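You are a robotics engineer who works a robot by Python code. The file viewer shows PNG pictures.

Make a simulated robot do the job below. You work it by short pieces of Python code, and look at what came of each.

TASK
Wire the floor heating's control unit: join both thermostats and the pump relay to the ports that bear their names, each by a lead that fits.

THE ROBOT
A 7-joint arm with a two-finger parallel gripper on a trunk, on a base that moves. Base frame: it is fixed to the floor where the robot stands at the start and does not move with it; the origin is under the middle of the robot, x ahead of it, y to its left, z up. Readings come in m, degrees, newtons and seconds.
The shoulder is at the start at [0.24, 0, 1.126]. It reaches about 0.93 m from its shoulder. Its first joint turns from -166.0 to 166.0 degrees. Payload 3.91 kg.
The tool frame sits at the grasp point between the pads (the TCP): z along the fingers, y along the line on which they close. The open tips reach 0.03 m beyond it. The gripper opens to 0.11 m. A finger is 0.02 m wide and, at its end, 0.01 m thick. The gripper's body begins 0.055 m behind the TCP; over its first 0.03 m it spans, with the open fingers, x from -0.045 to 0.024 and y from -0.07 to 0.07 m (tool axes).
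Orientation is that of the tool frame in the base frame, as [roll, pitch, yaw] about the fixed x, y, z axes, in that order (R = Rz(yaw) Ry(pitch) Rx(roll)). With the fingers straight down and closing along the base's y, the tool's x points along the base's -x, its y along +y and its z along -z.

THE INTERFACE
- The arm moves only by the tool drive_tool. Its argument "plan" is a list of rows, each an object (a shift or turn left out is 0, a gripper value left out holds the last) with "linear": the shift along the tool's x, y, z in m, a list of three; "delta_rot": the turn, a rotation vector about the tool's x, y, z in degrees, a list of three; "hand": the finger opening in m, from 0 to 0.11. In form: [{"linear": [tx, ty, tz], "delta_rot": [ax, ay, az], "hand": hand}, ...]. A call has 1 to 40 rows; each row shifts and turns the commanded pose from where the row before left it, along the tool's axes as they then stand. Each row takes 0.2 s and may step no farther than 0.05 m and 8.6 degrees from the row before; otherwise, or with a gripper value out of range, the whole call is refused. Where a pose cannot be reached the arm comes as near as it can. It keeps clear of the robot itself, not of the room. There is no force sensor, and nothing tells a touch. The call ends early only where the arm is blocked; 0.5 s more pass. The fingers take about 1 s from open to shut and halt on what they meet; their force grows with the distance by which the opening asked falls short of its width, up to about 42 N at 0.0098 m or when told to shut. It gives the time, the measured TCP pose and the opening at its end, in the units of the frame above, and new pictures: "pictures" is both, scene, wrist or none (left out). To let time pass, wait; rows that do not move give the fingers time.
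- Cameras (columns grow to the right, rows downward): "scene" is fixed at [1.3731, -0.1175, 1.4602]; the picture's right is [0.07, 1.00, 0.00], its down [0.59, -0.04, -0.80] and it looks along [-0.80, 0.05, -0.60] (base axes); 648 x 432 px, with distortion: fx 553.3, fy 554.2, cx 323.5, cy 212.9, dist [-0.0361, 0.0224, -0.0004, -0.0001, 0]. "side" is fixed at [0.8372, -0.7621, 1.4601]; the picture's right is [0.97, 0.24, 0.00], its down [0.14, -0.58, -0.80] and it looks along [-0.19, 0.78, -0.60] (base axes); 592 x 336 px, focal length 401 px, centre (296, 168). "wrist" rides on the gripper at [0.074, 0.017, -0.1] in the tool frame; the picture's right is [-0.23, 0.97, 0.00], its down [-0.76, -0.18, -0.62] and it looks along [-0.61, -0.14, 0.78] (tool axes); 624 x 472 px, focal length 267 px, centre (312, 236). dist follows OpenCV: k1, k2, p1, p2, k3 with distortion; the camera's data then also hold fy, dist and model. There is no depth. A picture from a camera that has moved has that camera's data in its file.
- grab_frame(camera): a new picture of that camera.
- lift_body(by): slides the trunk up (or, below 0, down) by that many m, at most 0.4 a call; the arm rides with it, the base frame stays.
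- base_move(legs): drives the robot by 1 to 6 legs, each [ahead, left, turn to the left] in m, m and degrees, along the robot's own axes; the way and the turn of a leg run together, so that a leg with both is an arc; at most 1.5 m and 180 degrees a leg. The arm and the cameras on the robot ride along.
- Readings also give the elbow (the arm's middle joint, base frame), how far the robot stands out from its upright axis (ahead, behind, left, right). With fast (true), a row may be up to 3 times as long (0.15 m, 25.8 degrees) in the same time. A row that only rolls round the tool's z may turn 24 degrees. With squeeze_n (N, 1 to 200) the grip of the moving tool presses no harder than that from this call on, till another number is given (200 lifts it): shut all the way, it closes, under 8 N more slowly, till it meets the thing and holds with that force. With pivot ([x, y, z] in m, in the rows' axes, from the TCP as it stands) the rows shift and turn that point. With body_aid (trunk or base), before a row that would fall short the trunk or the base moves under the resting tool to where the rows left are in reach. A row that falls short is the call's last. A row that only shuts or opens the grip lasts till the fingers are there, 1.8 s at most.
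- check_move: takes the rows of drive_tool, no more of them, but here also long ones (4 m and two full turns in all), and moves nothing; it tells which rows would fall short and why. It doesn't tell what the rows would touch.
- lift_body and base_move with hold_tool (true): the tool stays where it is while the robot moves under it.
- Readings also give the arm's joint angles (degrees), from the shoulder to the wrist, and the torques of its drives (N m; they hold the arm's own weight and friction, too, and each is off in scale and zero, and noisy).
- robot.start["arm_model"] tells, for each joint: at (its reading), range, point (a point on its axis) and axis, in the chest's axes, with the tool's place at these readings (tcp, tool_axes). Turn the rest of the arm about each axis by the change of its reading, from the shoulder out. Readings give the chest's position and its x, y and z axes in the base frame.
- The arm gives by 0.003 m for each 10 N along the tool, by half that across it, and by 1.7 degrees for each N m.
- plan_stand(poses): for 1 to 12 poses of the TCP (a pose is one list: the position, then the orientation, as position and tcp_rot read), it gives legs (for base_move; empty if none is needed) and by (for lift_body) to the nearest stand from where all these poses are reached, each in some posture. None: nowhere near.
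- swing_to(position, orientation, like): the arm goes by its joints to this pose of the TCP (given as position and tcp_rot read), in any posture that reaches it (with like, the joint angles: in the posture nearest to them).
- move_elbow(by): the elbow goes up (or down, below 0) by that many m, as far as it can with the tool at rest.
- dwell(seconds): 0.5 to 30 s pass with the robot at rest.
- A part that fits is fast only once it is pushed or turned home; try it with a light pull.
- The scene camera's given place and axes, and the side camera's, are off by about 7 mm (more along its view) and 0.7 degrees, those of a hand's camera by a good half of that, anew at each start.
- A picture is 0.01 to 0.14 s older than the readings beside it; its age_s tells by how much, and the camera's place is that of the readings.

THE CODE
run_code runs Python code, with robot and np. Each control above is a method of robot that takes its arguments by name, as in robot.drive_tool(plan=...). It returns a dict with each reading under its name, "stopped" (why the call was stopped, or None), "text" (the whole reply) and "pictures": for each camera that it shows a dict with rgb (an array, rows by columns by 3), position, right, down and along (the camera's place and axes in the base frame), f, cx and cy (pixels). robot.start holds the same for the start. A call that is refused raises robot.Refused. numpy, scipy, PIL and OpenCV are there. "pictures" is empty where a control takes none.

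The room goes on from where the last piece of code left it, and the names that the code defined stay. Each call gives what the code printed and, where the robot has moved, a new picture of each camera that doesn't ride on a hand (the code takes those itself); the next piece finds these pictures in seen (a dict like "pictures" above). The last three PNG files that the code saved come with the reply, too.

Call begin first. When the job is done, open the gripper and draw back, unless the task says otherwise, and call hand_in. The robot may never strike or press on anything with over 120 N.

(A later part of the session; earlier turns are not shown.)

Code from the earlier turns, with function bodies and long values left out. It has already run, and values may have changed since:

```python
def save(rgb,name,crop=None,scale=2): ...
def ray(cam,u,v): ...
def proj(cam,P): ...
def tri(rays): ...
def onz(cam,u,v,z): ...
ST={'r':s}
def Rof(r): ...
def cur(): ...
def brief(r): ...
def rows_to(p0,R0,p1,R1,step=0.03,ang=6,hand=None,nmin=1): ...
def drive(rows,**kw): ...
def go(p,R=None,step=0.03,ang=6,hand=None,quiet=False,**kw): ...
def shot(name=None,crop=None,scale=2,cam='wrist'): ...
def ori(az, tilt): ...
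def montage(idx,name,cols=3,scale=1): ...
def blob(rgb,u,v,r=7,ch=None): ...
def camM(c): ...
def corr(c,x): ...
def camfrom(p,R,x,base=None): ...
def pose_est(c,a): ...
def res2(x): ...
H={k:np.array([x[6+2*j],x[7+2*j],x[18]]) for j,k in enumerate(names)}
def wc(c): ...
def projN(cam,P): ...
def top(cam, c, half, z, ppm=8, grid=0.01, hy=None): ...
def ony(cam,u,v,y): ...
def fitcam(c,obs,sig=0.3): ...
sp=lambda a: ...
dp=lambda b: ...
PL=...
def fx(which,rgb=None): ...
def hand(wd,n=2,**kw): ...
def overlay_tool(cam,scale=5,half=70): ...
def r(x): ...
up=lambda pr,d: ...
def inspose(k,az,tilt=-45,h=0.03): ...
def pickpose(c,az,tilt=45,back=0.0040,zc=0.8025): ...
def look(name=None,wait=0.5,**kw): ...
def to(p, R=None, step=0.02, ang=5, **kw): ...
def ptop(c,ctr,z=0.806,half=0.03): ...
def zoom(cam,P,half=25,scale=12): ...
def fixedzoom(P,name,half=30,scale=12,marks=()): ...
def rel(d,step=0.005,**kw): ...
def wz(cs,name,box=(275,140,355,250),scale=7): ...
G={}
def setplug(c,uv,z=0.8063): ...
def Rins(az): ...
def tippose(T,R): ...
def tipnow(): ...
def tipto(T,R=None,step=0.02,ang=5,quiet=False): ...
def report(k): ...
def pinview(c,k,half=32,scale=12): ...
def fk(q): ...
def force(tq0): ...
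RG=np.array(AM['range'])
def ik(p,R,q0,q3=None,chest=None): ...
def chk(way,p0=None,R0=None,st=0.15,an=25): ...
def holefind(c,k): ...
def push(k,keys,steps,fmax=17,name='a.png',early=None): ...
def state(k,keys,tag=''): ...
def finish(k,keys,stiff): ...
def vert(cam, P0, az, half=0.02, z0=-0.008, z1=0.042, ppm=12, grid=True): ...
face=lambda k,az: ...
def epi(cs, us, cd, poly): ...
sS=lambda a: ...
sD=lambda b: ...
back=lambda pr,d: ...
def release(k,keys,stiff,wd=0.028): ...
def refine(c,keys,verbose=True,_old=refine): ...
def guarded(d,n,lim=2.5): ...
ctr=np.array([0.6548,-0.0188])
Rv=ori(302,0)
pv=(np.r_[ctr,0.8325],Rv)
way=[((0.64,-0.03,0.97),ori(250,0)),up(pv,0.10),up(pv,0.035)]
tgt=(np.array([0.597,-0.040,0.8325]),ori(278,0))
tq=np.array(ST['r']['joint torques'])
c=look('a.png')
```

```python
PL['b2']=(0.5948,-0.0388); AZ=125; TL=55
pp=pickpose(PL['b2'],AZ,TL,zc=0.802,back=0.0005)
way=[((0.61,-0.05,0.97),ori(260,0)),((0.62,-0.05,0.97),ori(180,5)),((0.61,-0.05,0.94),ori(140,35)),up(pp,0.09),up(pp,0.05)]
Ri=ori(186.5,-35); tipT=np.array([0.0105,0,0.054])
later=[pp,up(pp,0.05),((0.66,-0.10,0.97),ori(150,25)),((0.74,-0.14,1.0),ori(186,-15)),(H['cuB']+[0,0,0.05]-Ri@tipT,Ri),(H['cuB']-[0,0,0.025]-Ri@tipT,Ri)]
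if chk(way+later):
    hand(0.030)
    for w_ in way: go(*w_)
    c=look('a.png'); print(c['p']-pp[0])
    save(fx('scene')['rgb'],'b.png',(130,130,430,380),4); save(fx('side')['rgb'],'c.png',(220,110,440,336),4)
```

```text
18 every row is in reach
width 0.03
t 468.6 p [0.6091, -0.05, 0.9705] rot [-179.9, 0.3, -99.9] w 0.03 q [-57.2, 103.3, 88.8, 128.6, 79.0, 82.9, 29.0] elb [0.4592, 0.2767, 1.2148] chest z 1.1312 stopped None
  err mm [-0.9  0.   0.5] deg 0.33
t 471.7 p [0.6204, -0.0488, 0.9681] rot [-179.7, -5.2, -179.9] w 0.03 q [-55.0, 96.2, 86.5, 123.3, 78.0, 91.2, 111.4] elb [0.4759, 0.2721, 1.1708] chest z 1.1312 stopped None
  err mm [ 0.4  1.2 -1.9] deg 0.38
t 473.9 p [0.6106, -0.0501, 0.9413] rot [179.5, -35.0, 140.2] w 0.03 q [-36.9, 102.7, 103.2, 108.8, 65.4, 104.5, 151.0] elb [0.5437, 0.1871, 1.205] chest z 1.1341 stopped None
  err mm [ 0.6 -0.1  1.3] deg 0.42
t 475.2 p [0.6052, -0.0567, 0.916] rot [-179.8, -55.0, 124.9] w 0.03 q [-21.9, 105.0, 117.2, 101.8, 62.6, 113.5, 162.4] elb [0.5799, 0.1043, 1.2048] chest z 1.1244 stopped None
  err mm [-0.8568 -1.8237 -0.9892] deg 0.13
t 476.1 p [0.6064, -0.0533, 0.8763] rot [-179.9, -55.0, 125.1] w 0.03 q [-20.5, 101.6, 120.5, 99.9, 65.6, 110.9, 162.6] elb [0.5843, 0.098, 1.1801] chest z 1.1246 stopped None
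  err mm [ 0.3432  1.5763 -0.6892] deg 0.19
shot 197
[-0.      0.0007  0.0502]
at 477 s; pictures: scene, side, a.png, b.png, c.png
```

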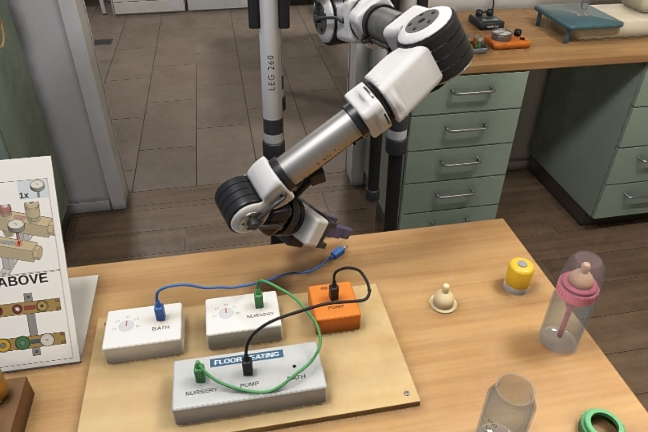

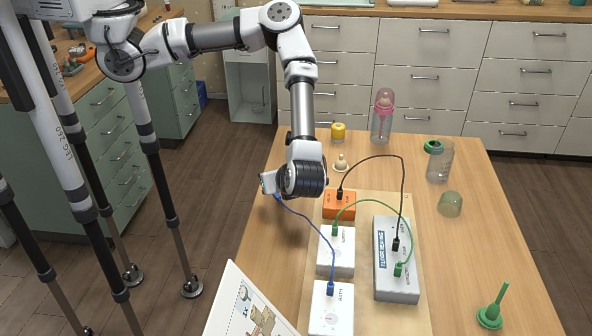

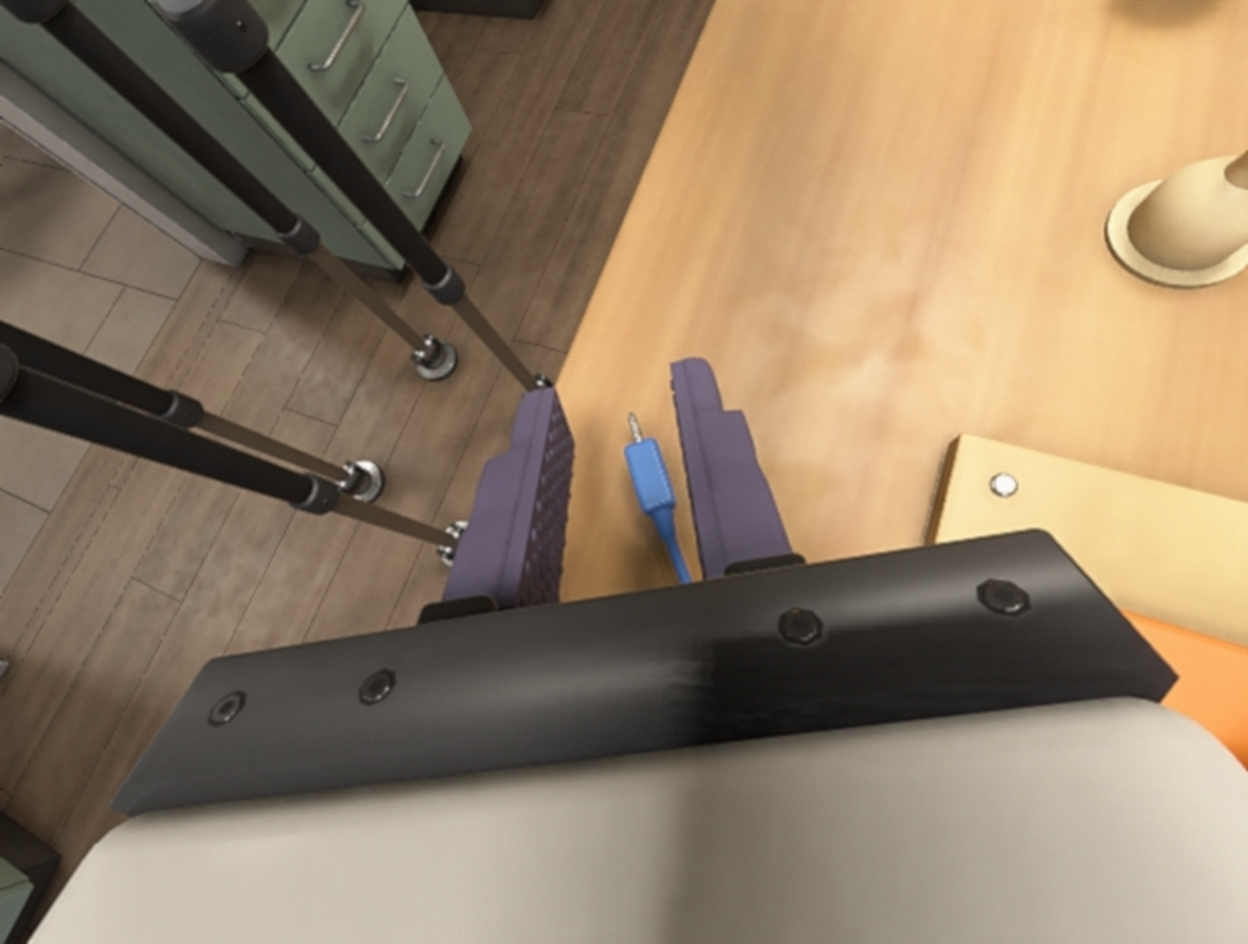

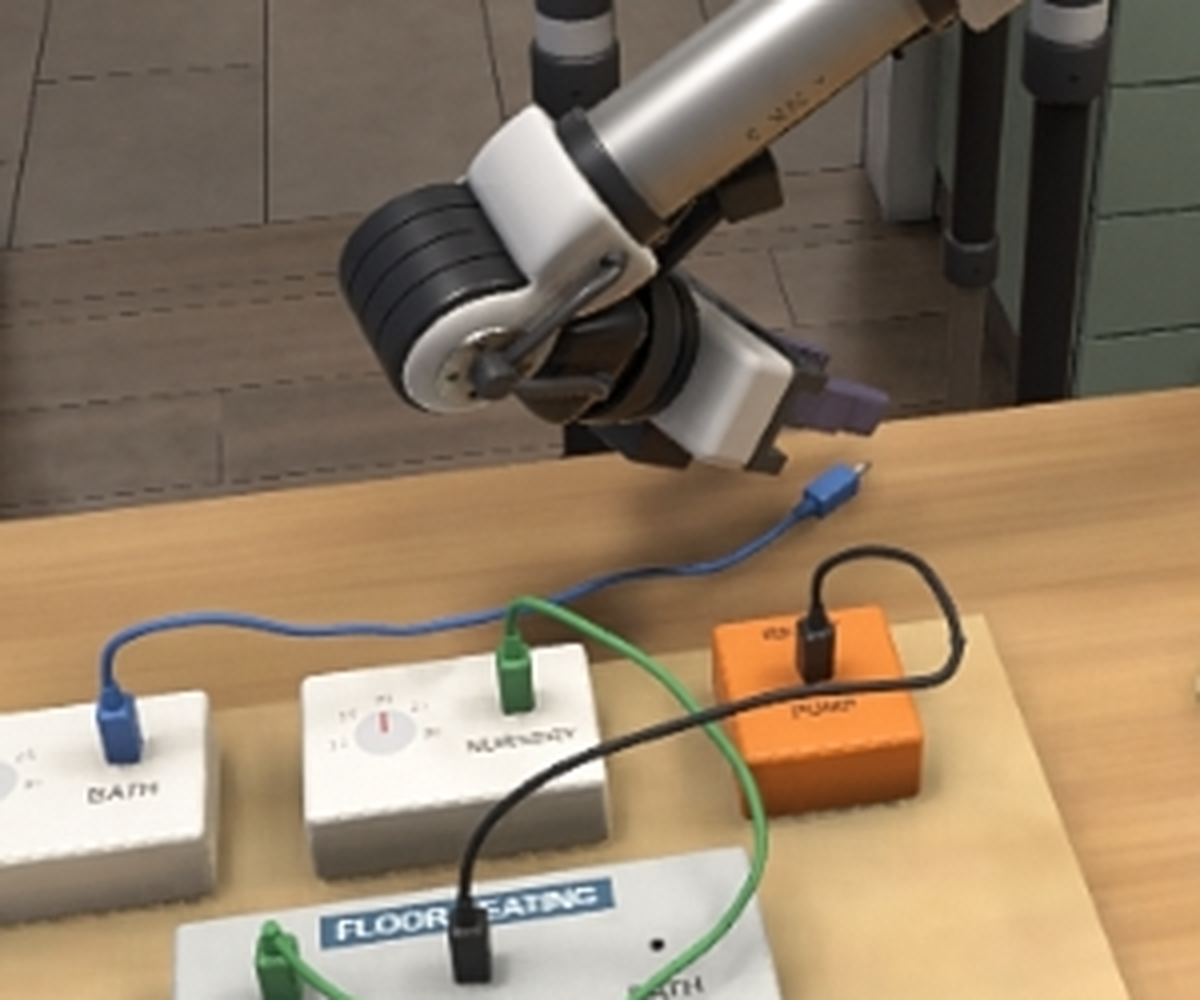

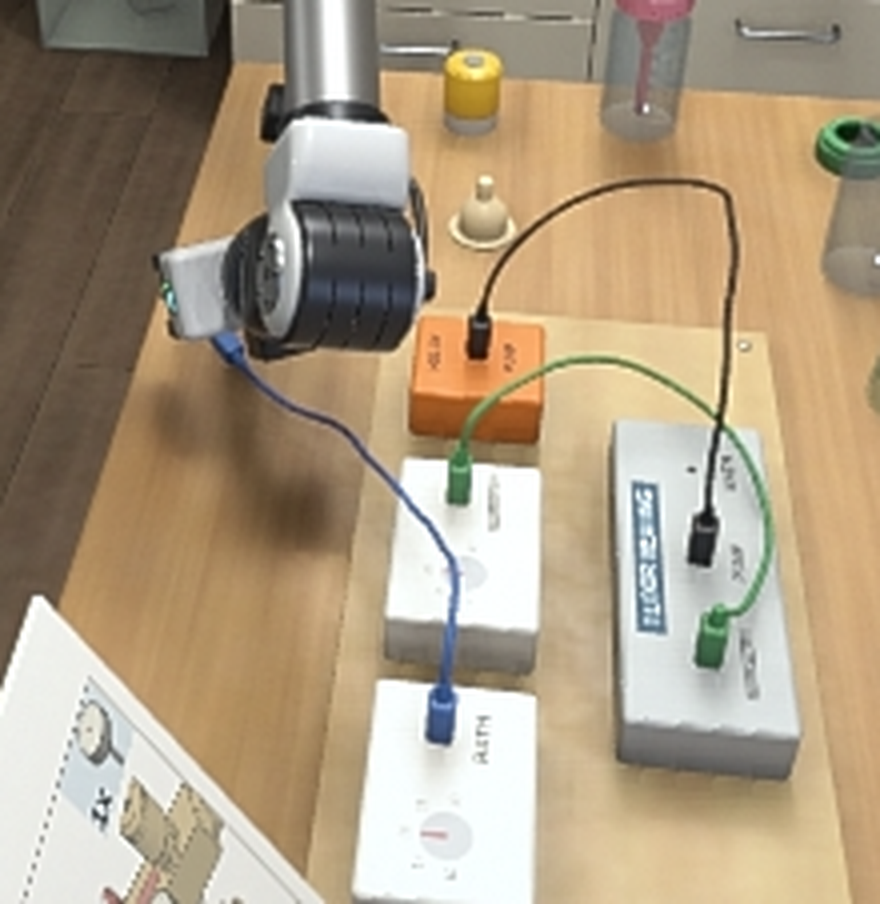

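```python
Sn=fx('scene');Dn=fx('side')
print('knob',tri([ray(Sn,130+492/4,130+378/4),ray(Dn,220+432/4,110+285/4)]))
p_,R_,P_,A_=fk(ST['r']['joint angles']); print('wrist',P_[5]+ST['r']['chest position'],A_[5])
to(*up(pp,0.03),step=0.007)
ok=guarded([0,0,-0.02],2,3)
c=look(); print(c['p']-pp[0])
save(top(c,PL['b2'],0.035,0.8063,ppm=12),'a.png',None,1)
save(fx('scene')['rgb'],'b.png',(170,170,400,340),5); save(fx('side')['rgb'],'c.png',(240,140,400,280),6)
```

```text
knob (array([ 0.7415, -0.1748,  0.9856]), [0.001, 0.001])
wrist [ 0.7032 -0.1903  0.9951] [ 0.8791  0.4088 -0.2452]
t 477.5 p [0.6063, -0.0558, 0.8569] rot [-179.9, -54.8, 124.5] w 0.03 q [-19.6, 99.5, 121.8, 98.8, 67.4, 109.9, 162.7] elb [0.5846, 0.0913, 1.1667] chest z 1.1245 stopped None
  step F [-0.8  0.4 -0.9]
  step F [1.  0.3 0.2]
shot 198
[-0.0005  0.0004  0.0097]
at 479 s; pictures: scene, side, a.png, b.png, c.png
```

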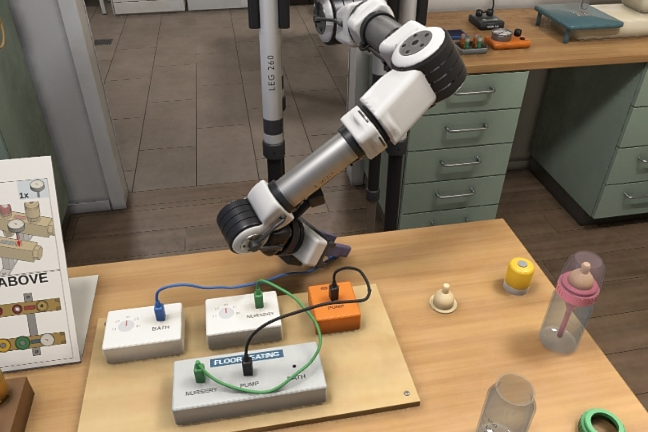

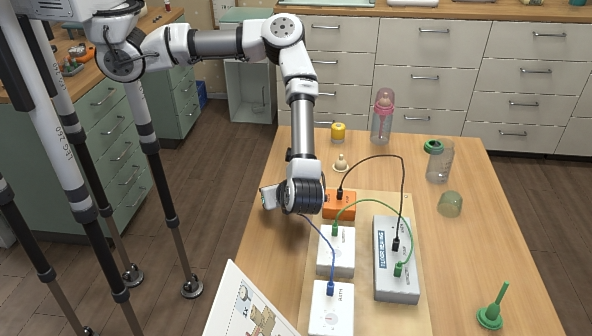

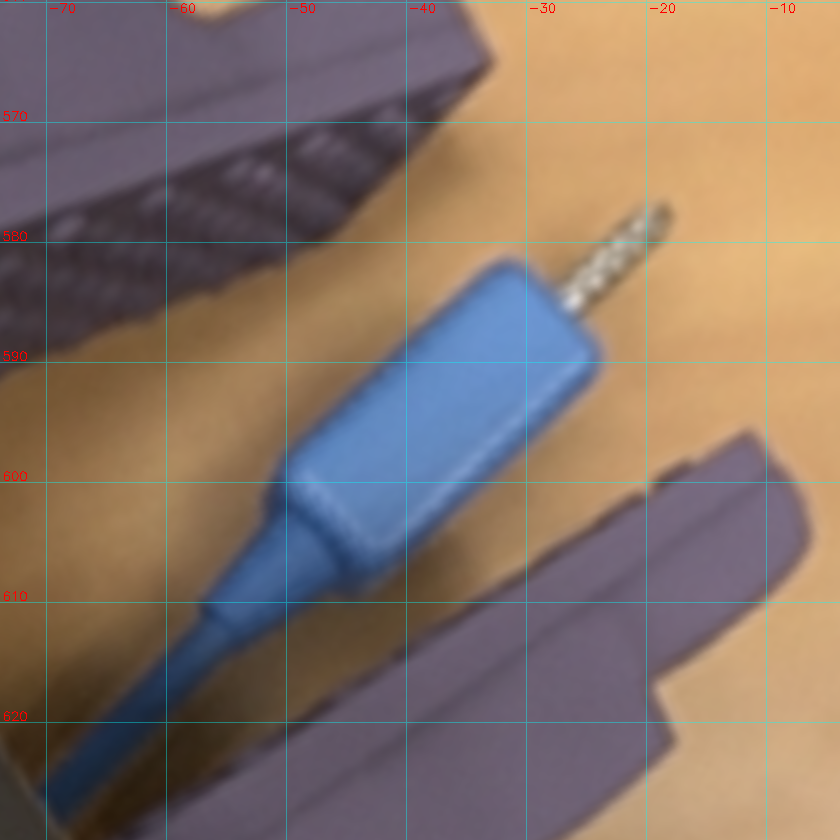

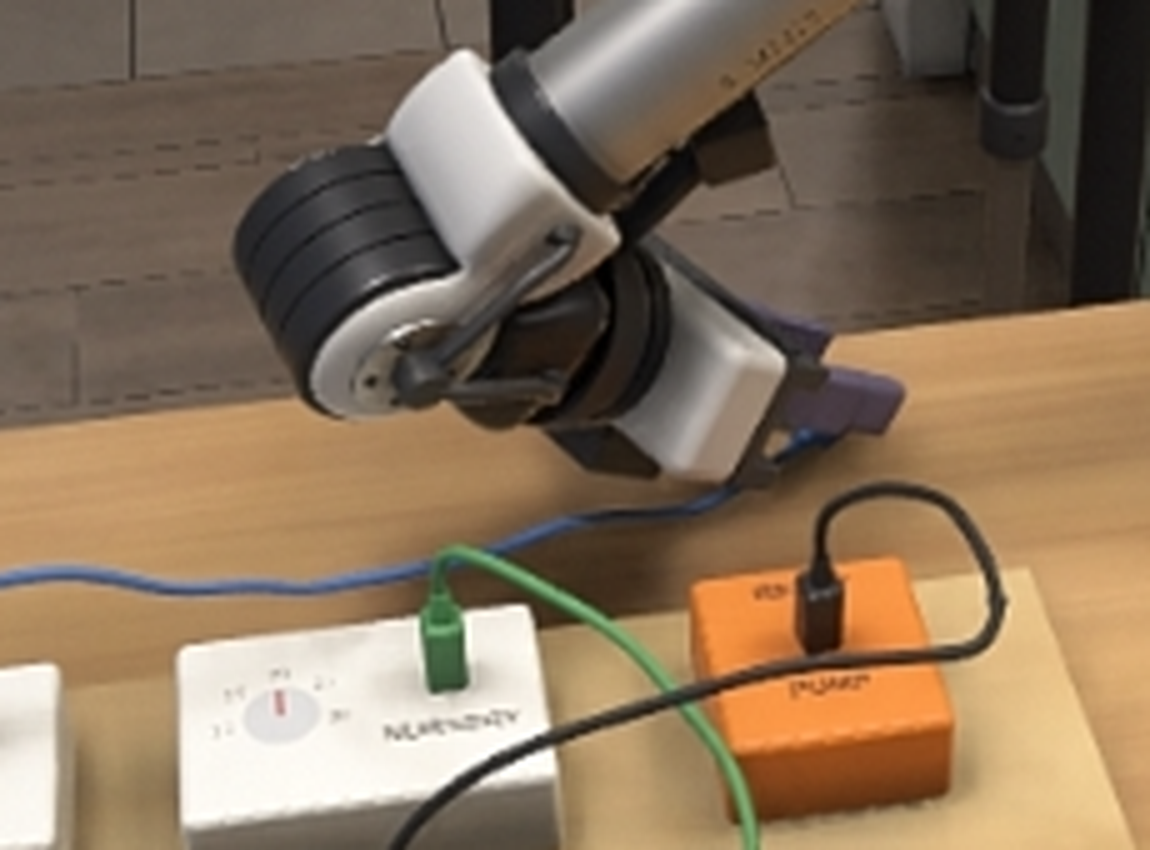

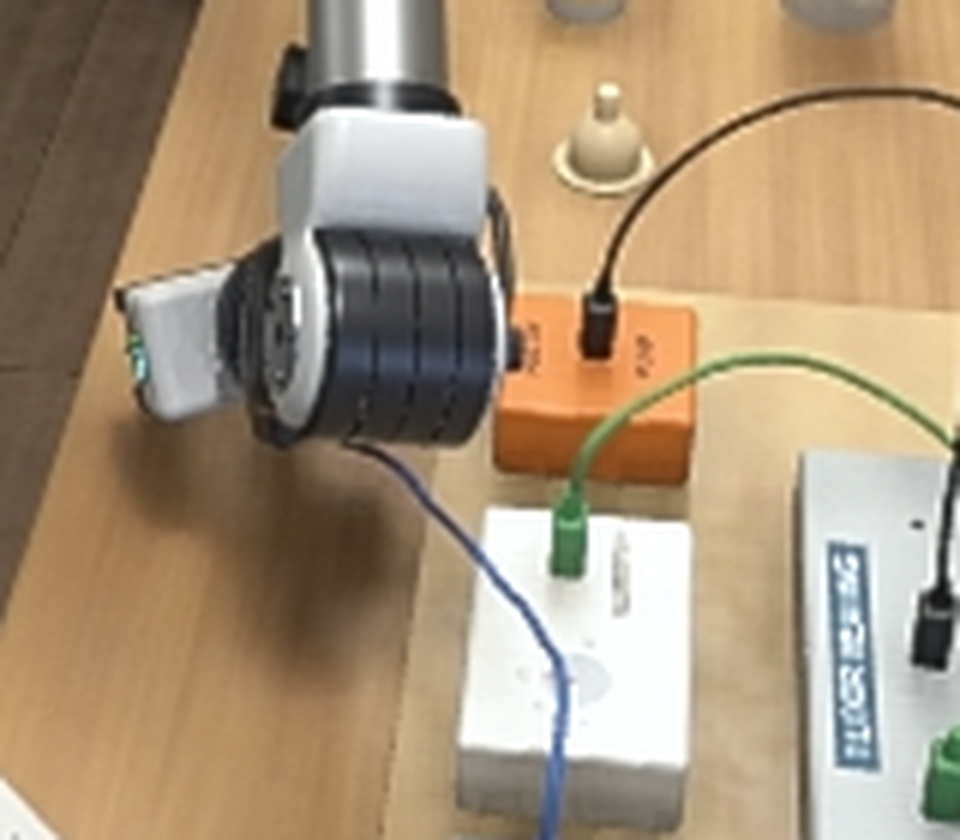

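```python
AZ=129
pp=pickpose((0.5947,-0.0381),AZ,TL,zc=0.802,back=0.0018)
to(*up(pp,0.009),step=0.004,ang=2)
tq=np.array(ST['r']['joint torques']); c=look()
to(*pp,step=0.003); print(force(tq).round(1))
cA=look(); print(cA['p']-pp[0])
hand(0.0,4,squeeze_n=200); cB=look(); print(cB['p'])
wz([cA,cB],'a.png')
```

```text
t 480.3 p [0.6092, -0.0567, 0.836] rot [179.8, -55.1, 129.1] w 0.03 q [-19.5, 96.9, 122.8, 95.4, 66.9, 109.0, 161.1] elb [0.5893, 0.0915, 1.1499] chest z 1.1246 stopped None
shot 199
t 481.9 p [0.6081, -0.0538, 0.8266] rot [179.9, -55.0, 129.2] w 0.03 q [-19.3, 96.0, 123.4, 94.8, 67.7, 108.5, 161.2] elb [0.5894, 0.0899, 1.1415] chest z 1.1245 stopped None
[-0.7 -0.1 -0.3]
shot 200
[-0.0002  0.0002  0.    ]
width 0.0116
shot 201
[ 0.6076 -0.0542  0.8272]
at 485 s; pictures: scene, side, a.png
```

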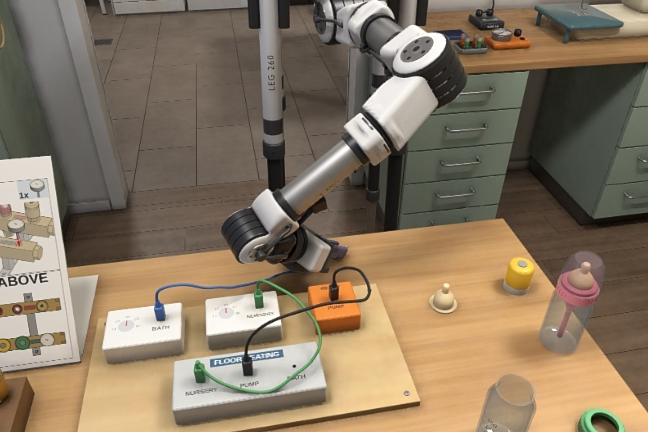

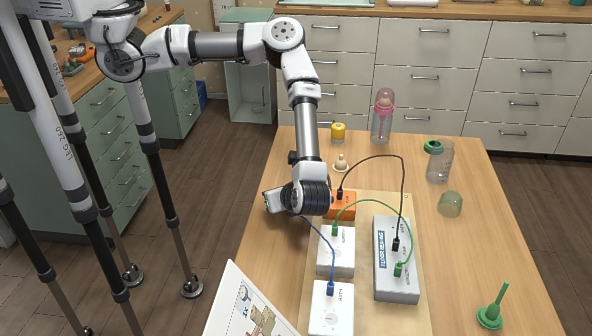

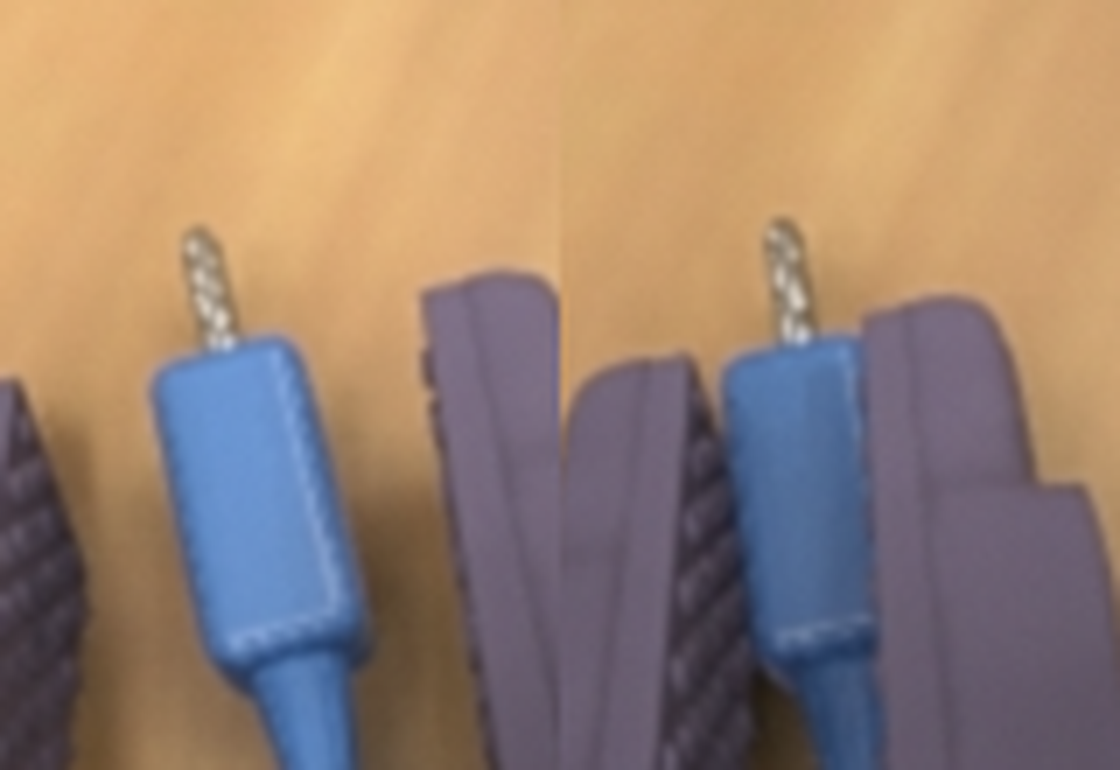

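```python
setplug(cB,(275+218.5/7-.5,140+217.5/7-.5))
print('finger clearance mm',(G['tip']@G['ax']-0.014-np.array([0.0095,0,0.03])@G['ax'])*1000)
way=[((0.582,-0.028,0.84),ori(130,52)),((0.62,-0.08,0.905),ori(150,30)),((0.68,-0.13,0.94),ori(178,-5)),((0.75,-0.135,0.95),Rins(186.5))]
if chk([tippose(*w_) for w_ in way]+[tippose(H['cuB']+[0,0,0.05],Rins(186.5)),tippose(H['cuB']-[0,0,0.025],Rins(186.5))]):
    for w_ in way: tipto(*w_)
    c=look('a.png')
    save(fx('scene')['rgb'],'b.png',(110,130,410,400),4); save(fx('side')['rgb'],'c.png',(220,90,440,316),4)
```

```text
tip world [ 0.5785 -0.0169  0.8063] tool [ 9.8805  0.7015 50.7406] axis [0.5719 0.     0.8203]
finger clearance mm 3.2312494484295455
9 every row is in reach
t 485.6 p [0.6121, -0.0627, 0.8626] rot [-179.9, -52.0, 129.7] w 0.0116 q [-21.1, 99.4, 119.4, 97.3, 65.2, 108.9, 160.2] elb [0.5852, 0.1018, 1.1676] chest z 1.1245 stopped None
t 487.4 p [0.649, -0.0965, 0.9446] rot [-179.9, -30.1, 150.3] w 0.0116 q [-30.6, 107.9, 106.3, 99.2, 57.7, 97.2, 147.8] elb [0.5556, 0.1465, 1.2246] chest z 1.1244 stopped None
t 489.8 p [0.6848, -0.1287, 0.9933] rot [-179.5, 5.0, 178.1] w 0.0119 q [-41.3, 107.8, 90.8, 113.8, 78.5, 80.1, 110.0] elb [0.5206, 0.2015, 1.2366] chest z 1.1249 stopped None
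t 491.7 p [0.7297, -0.1371, 0.9984] rot [-179.6, 34.8, -173.2] w 0.0119 q [-40.0, 110.0, 94.7, 123.3, 111.4, 76.2, 83.6] elb [0.5237, 0.1931, 1.2458] chest z 1.1281 stopped None
shot 202
at 492 s; pictures: scene, side, a.png, b.png, c.png
```

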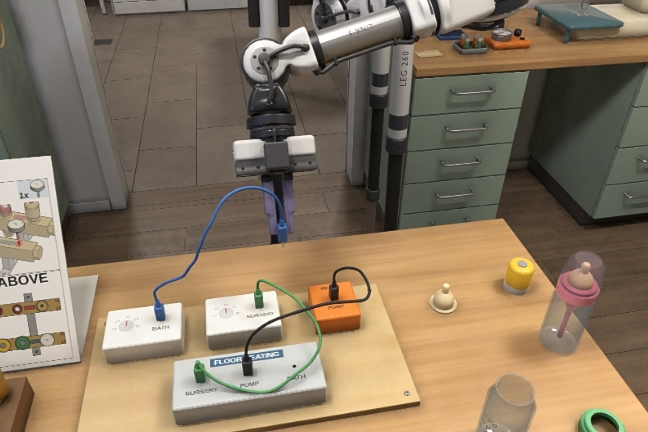

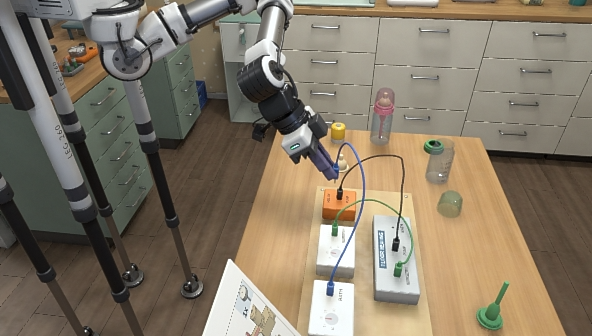

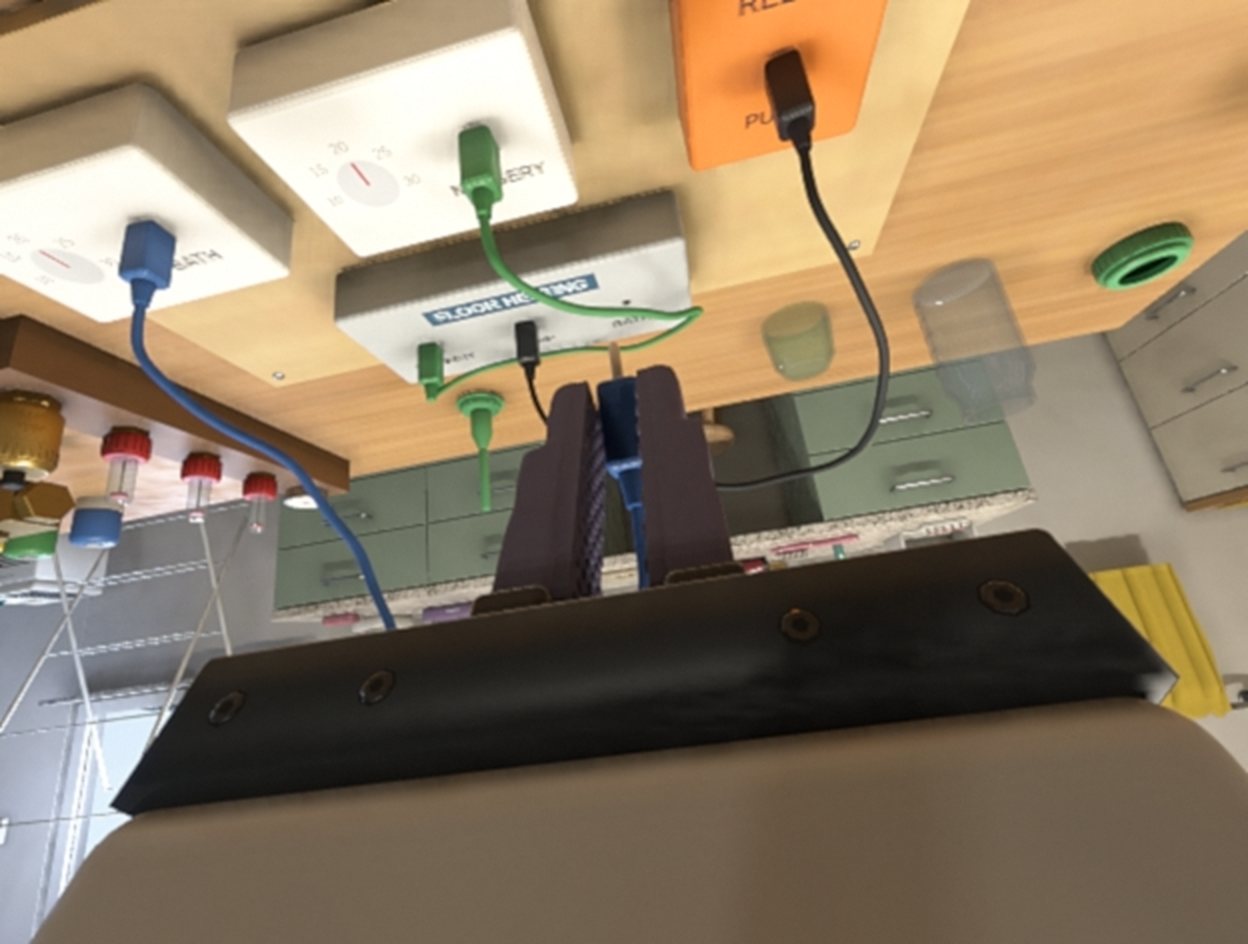

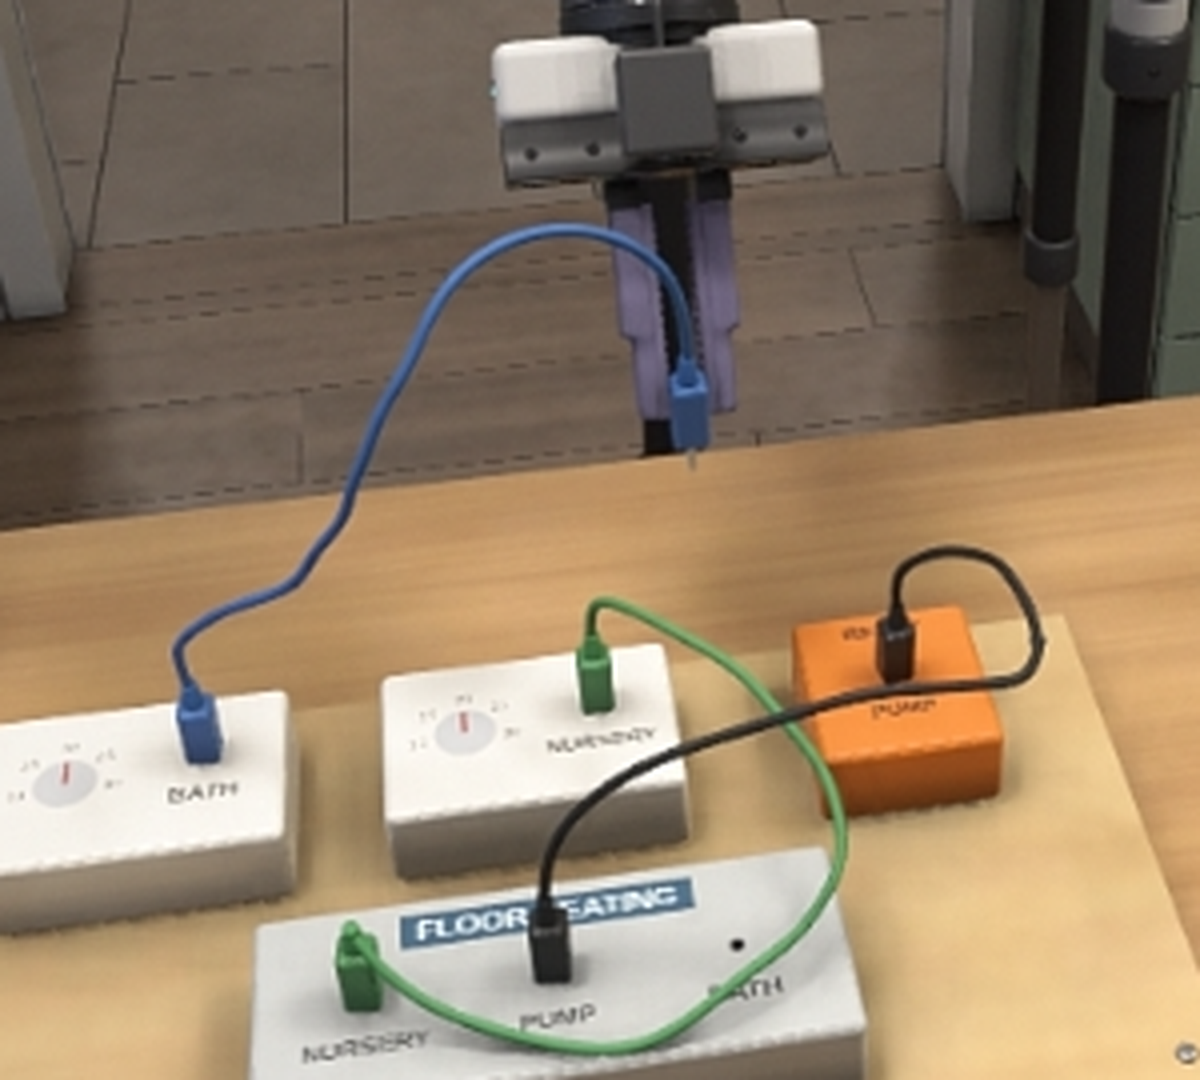

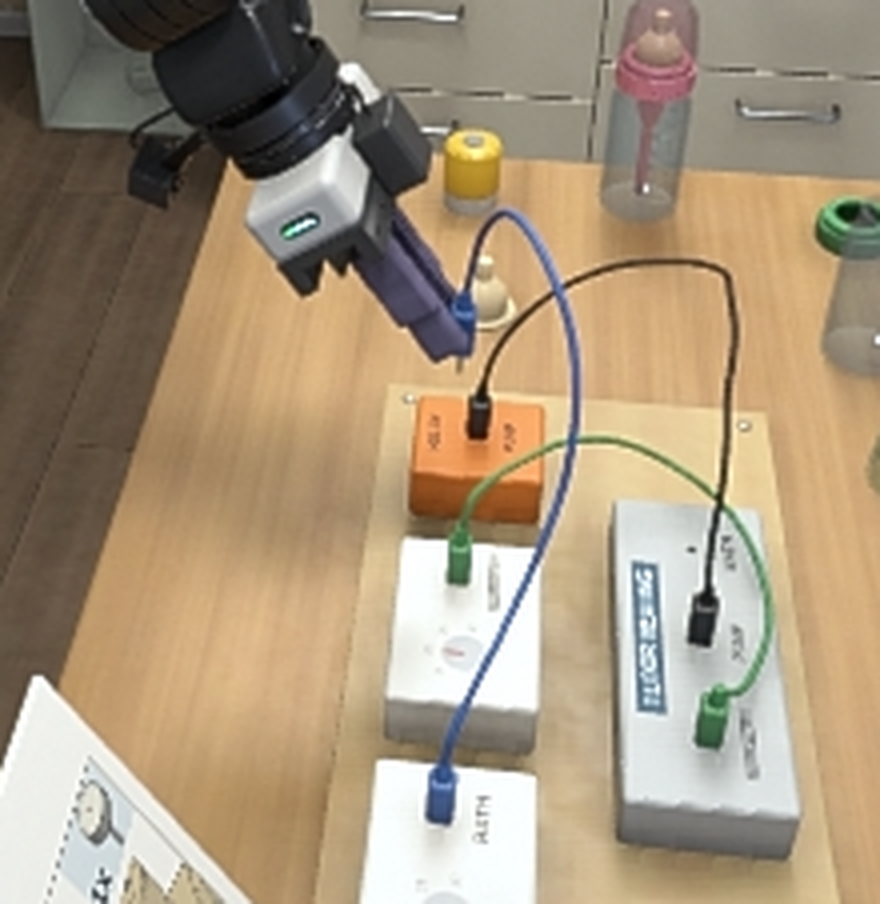

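```python
wz([cB,c],'a.png',box=(280,155,340,255),scale=9)
fixedzoom(tipnow()+[0,0,0.02],'b.png',half=24,scale=15,marks=[tipnow(),tipnow()+[0,0,0.05]])
```

```text
at 492 s; pictures: a.png, b.png
```

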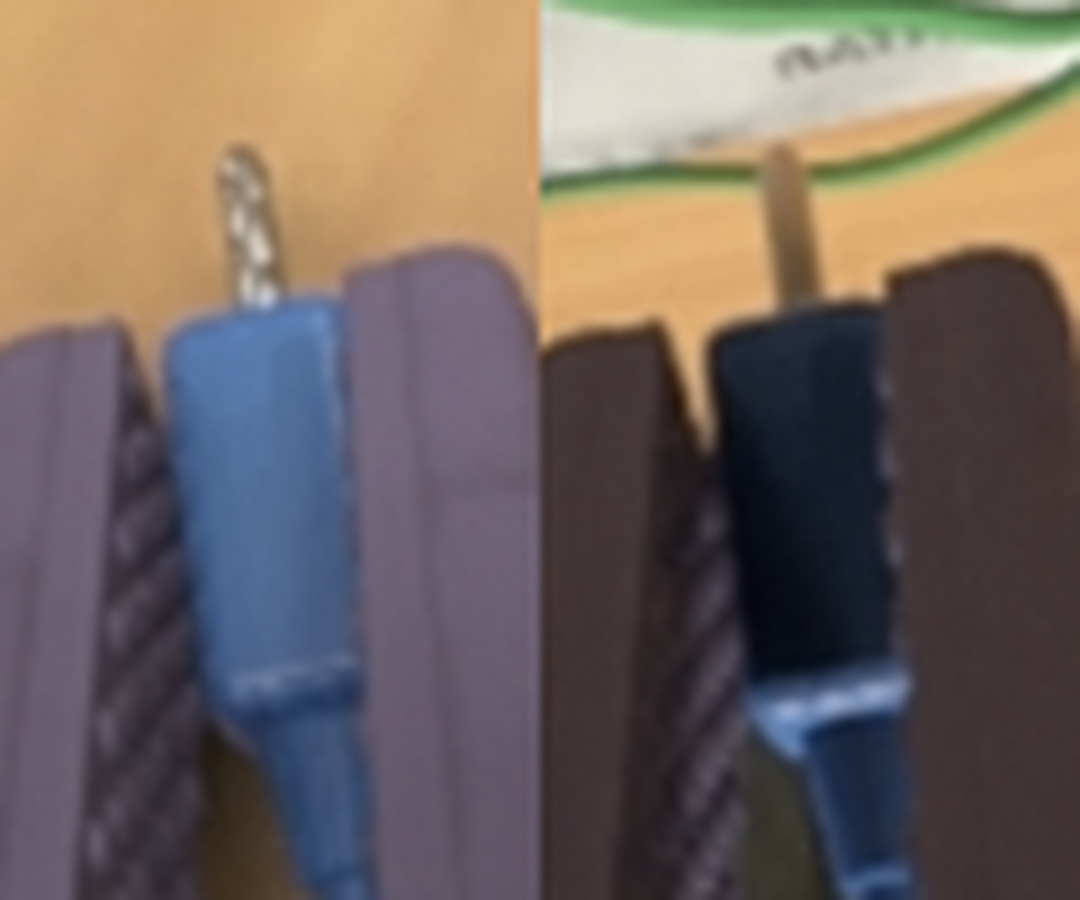

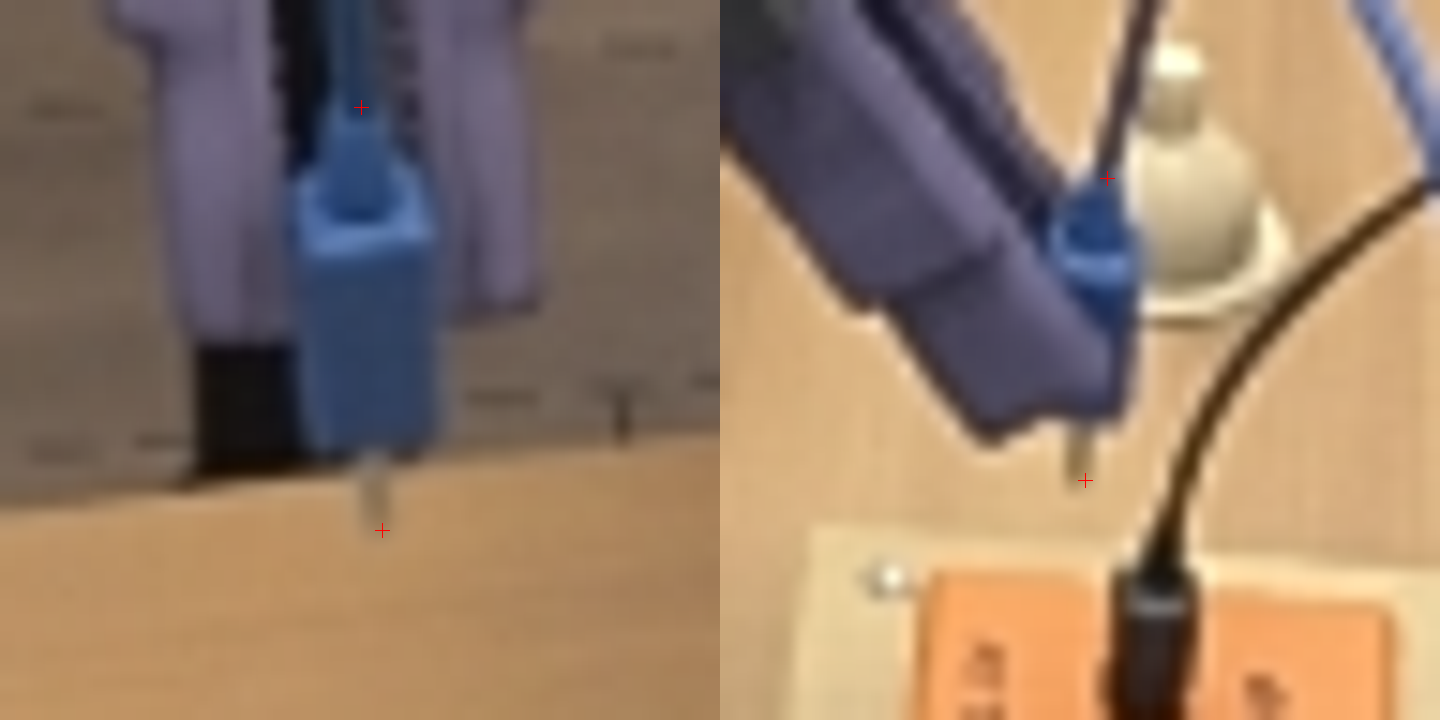

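```python
Ri=Rins(186.5)
for T in [(0.825,-0.129,0.935),(0.858,-0.126,0.895),H['cuB']+[-0.004,0,0.022]]:
    tipto(T,Ri,step=0.012)
c=refine(look('a.png'),['cuB']); report('cuB')
save(fx('scene')['rgb'],'b.png',(130,190,410,420),4.5); save(fx('side')['rgb'],'c.png',(270,110,460,316),4.5)
```

```text
t 494.0 p [0.8054, -0.1312, 0.9812] rot [179.9, 34.8, -173.5] w 0.0119 q [-36.0, 106.5, 98.5, 109.6, 112.8, 72.0, 92.7] elb [0.5417, 0.174, 1.2249] chest z 1.1274 stopped None
t 495.4 p [0.8379, -0.1301, 0.9419] rot [180.0, 34.9, -173.5] w 0.0119 q [-33.3, 102.6, 102.9, 103.2, 116.5, 68.4, 94.5] elb [0.555, 0.1646, 1.1981] chest z 1.1274 stopped None
t 496.4 p [0.8537, -0.1278, 0.9164] rot [-180.0, 34.8, -173.5] w 0.0119 q [-31.8, 100.2, 105.2, 99.5, 118.4, 66.2, 95.4] elb [0.5582, 0.1565, 1.1839] chest z 1.1274 stopped None
shot 203
refine ['cuB'] dp [0.03 0.   0.04] res [0.   0.01]
tip-hole mm [-3.87 -0.84 21.38] axis [-0.0019  0.0002 -1.    ] w 0.0119 tq [-0.26, 18.6, -9.6, -1.61, 0.61, -0.17, 0.11]
at 497 s; pictures: scene, side, a.png, b.png, c.png
```

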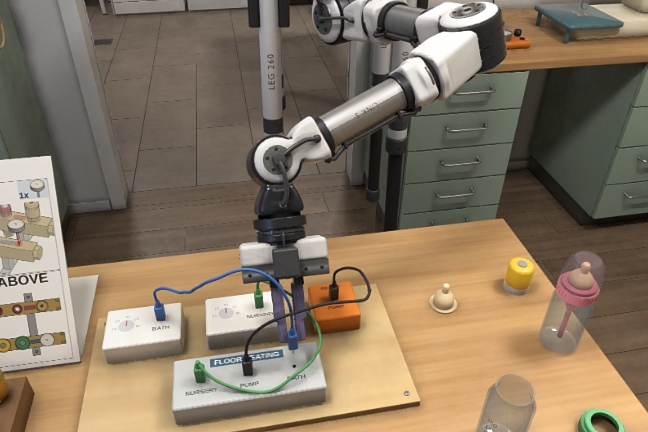

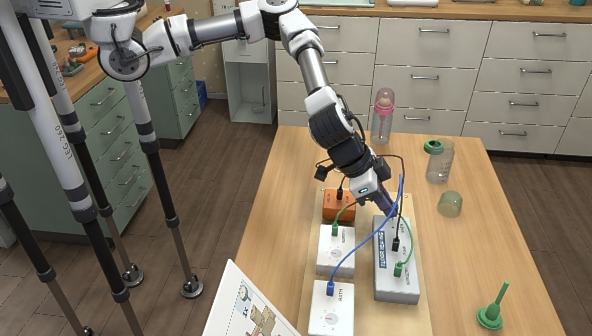

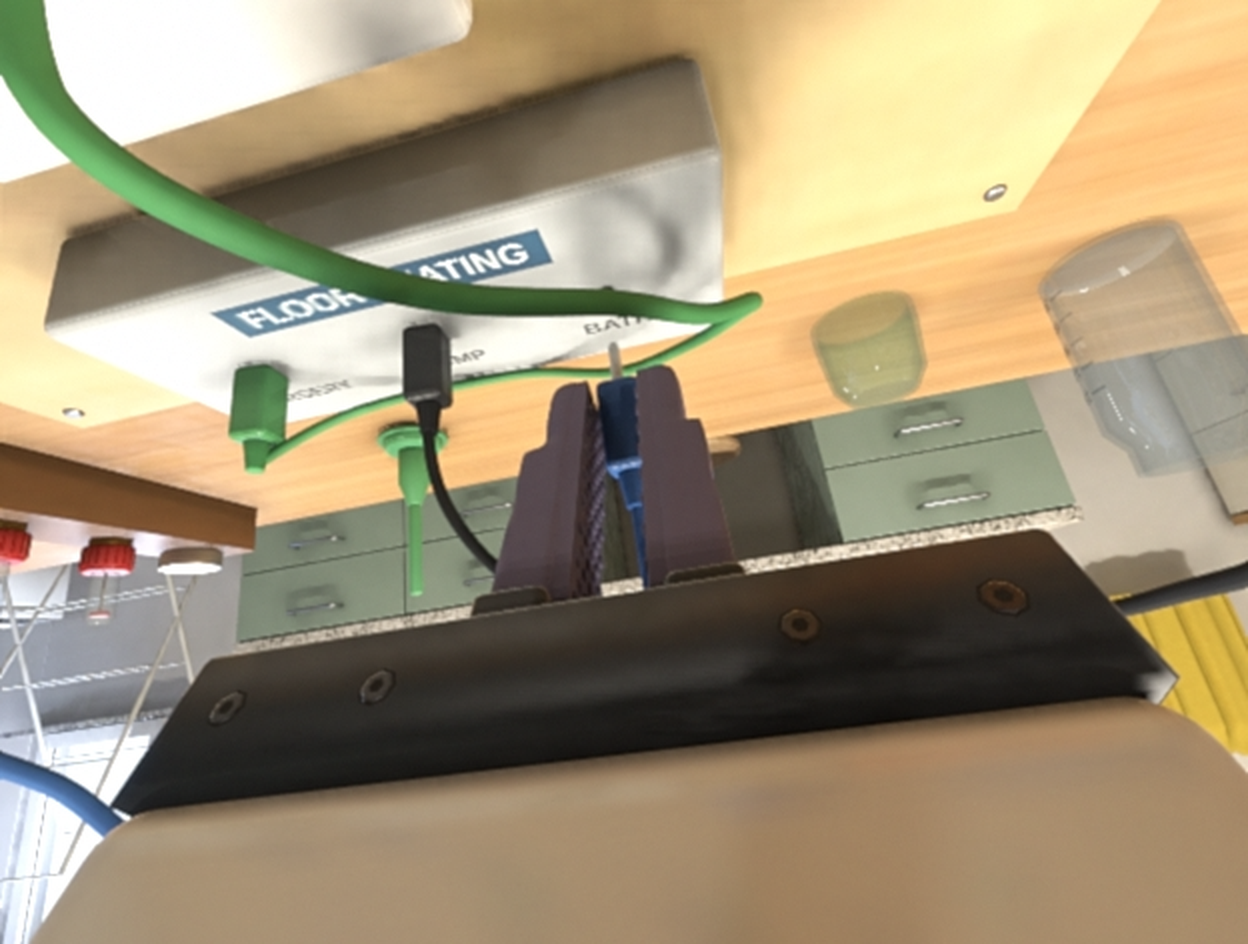

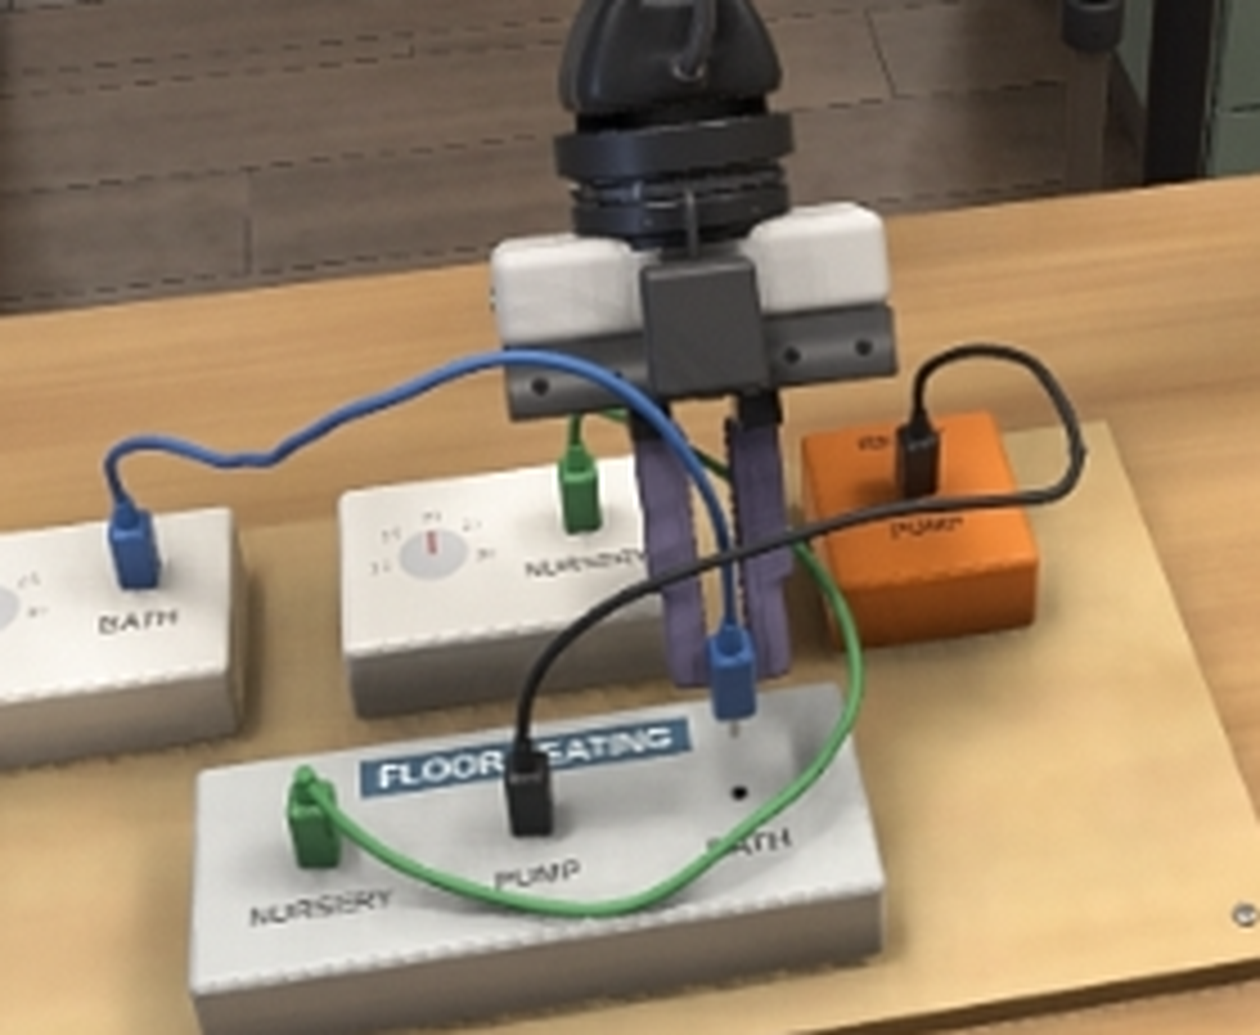

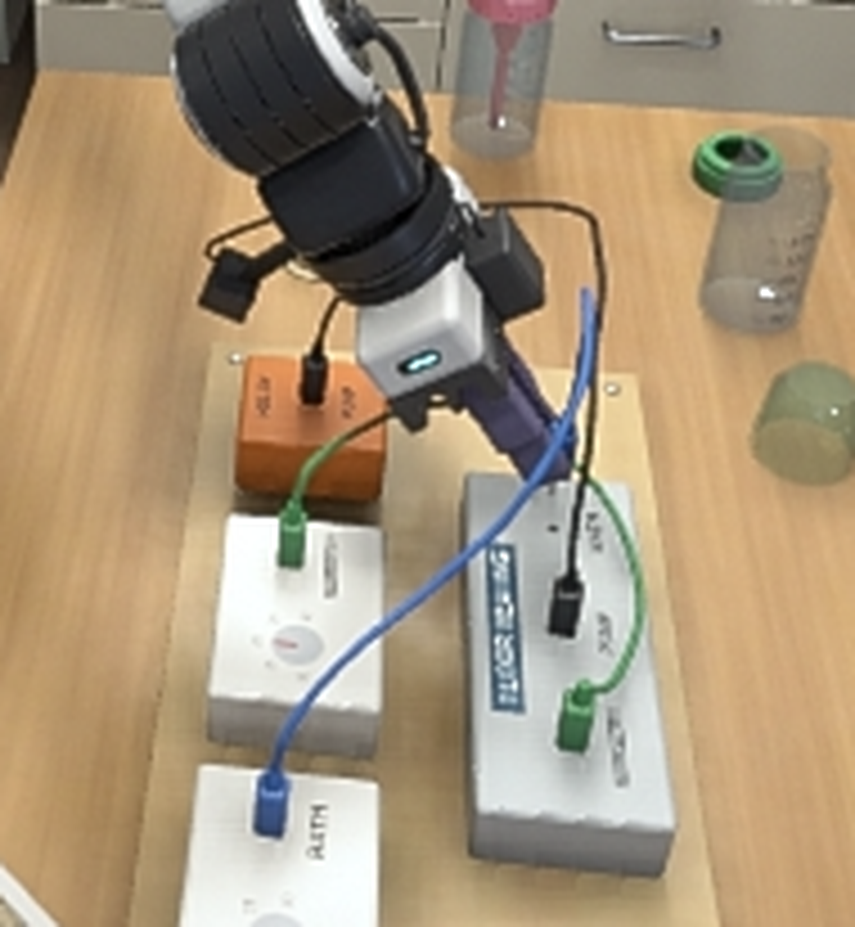

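```python
tipto(H['cuB']+[0.0002,0,0.005],Ri,step=0.005)
c=refine(look('c.png'),['cuB']); report('cuB')
save(pinview(c,'cuB'),'a.png',None,1)
fixedzoom(H['cuB']+[0,0,0.01],'b.png',half=20,scale=18,marks=[tipnow()])
```

```text
t 498.1 p [0.858, -0.1269, 0.9] rot [180.0, 34.9, -173.5] w 0.0119 q [-31.2, 98.8, 106.6, 98.2, 119.9, 65.1, 95.2] elb [0.5649, 0.1574, 1.171] chest z 1.1274 stopped None
shot 204
refine ['cuB'] dp [0.03 0.   0.04] res [0.   0.01]
tip-hole mm [0.7  0.65 4.42] axis [-0.0034  0.0009 -1.    ] w 0.0119 tq [-0.04, 18.16, -9.5, -1.38, 0.6, -0.17, 0.06]
at 499 s; pictures: scene, side, c.png, a.png, b.png
```

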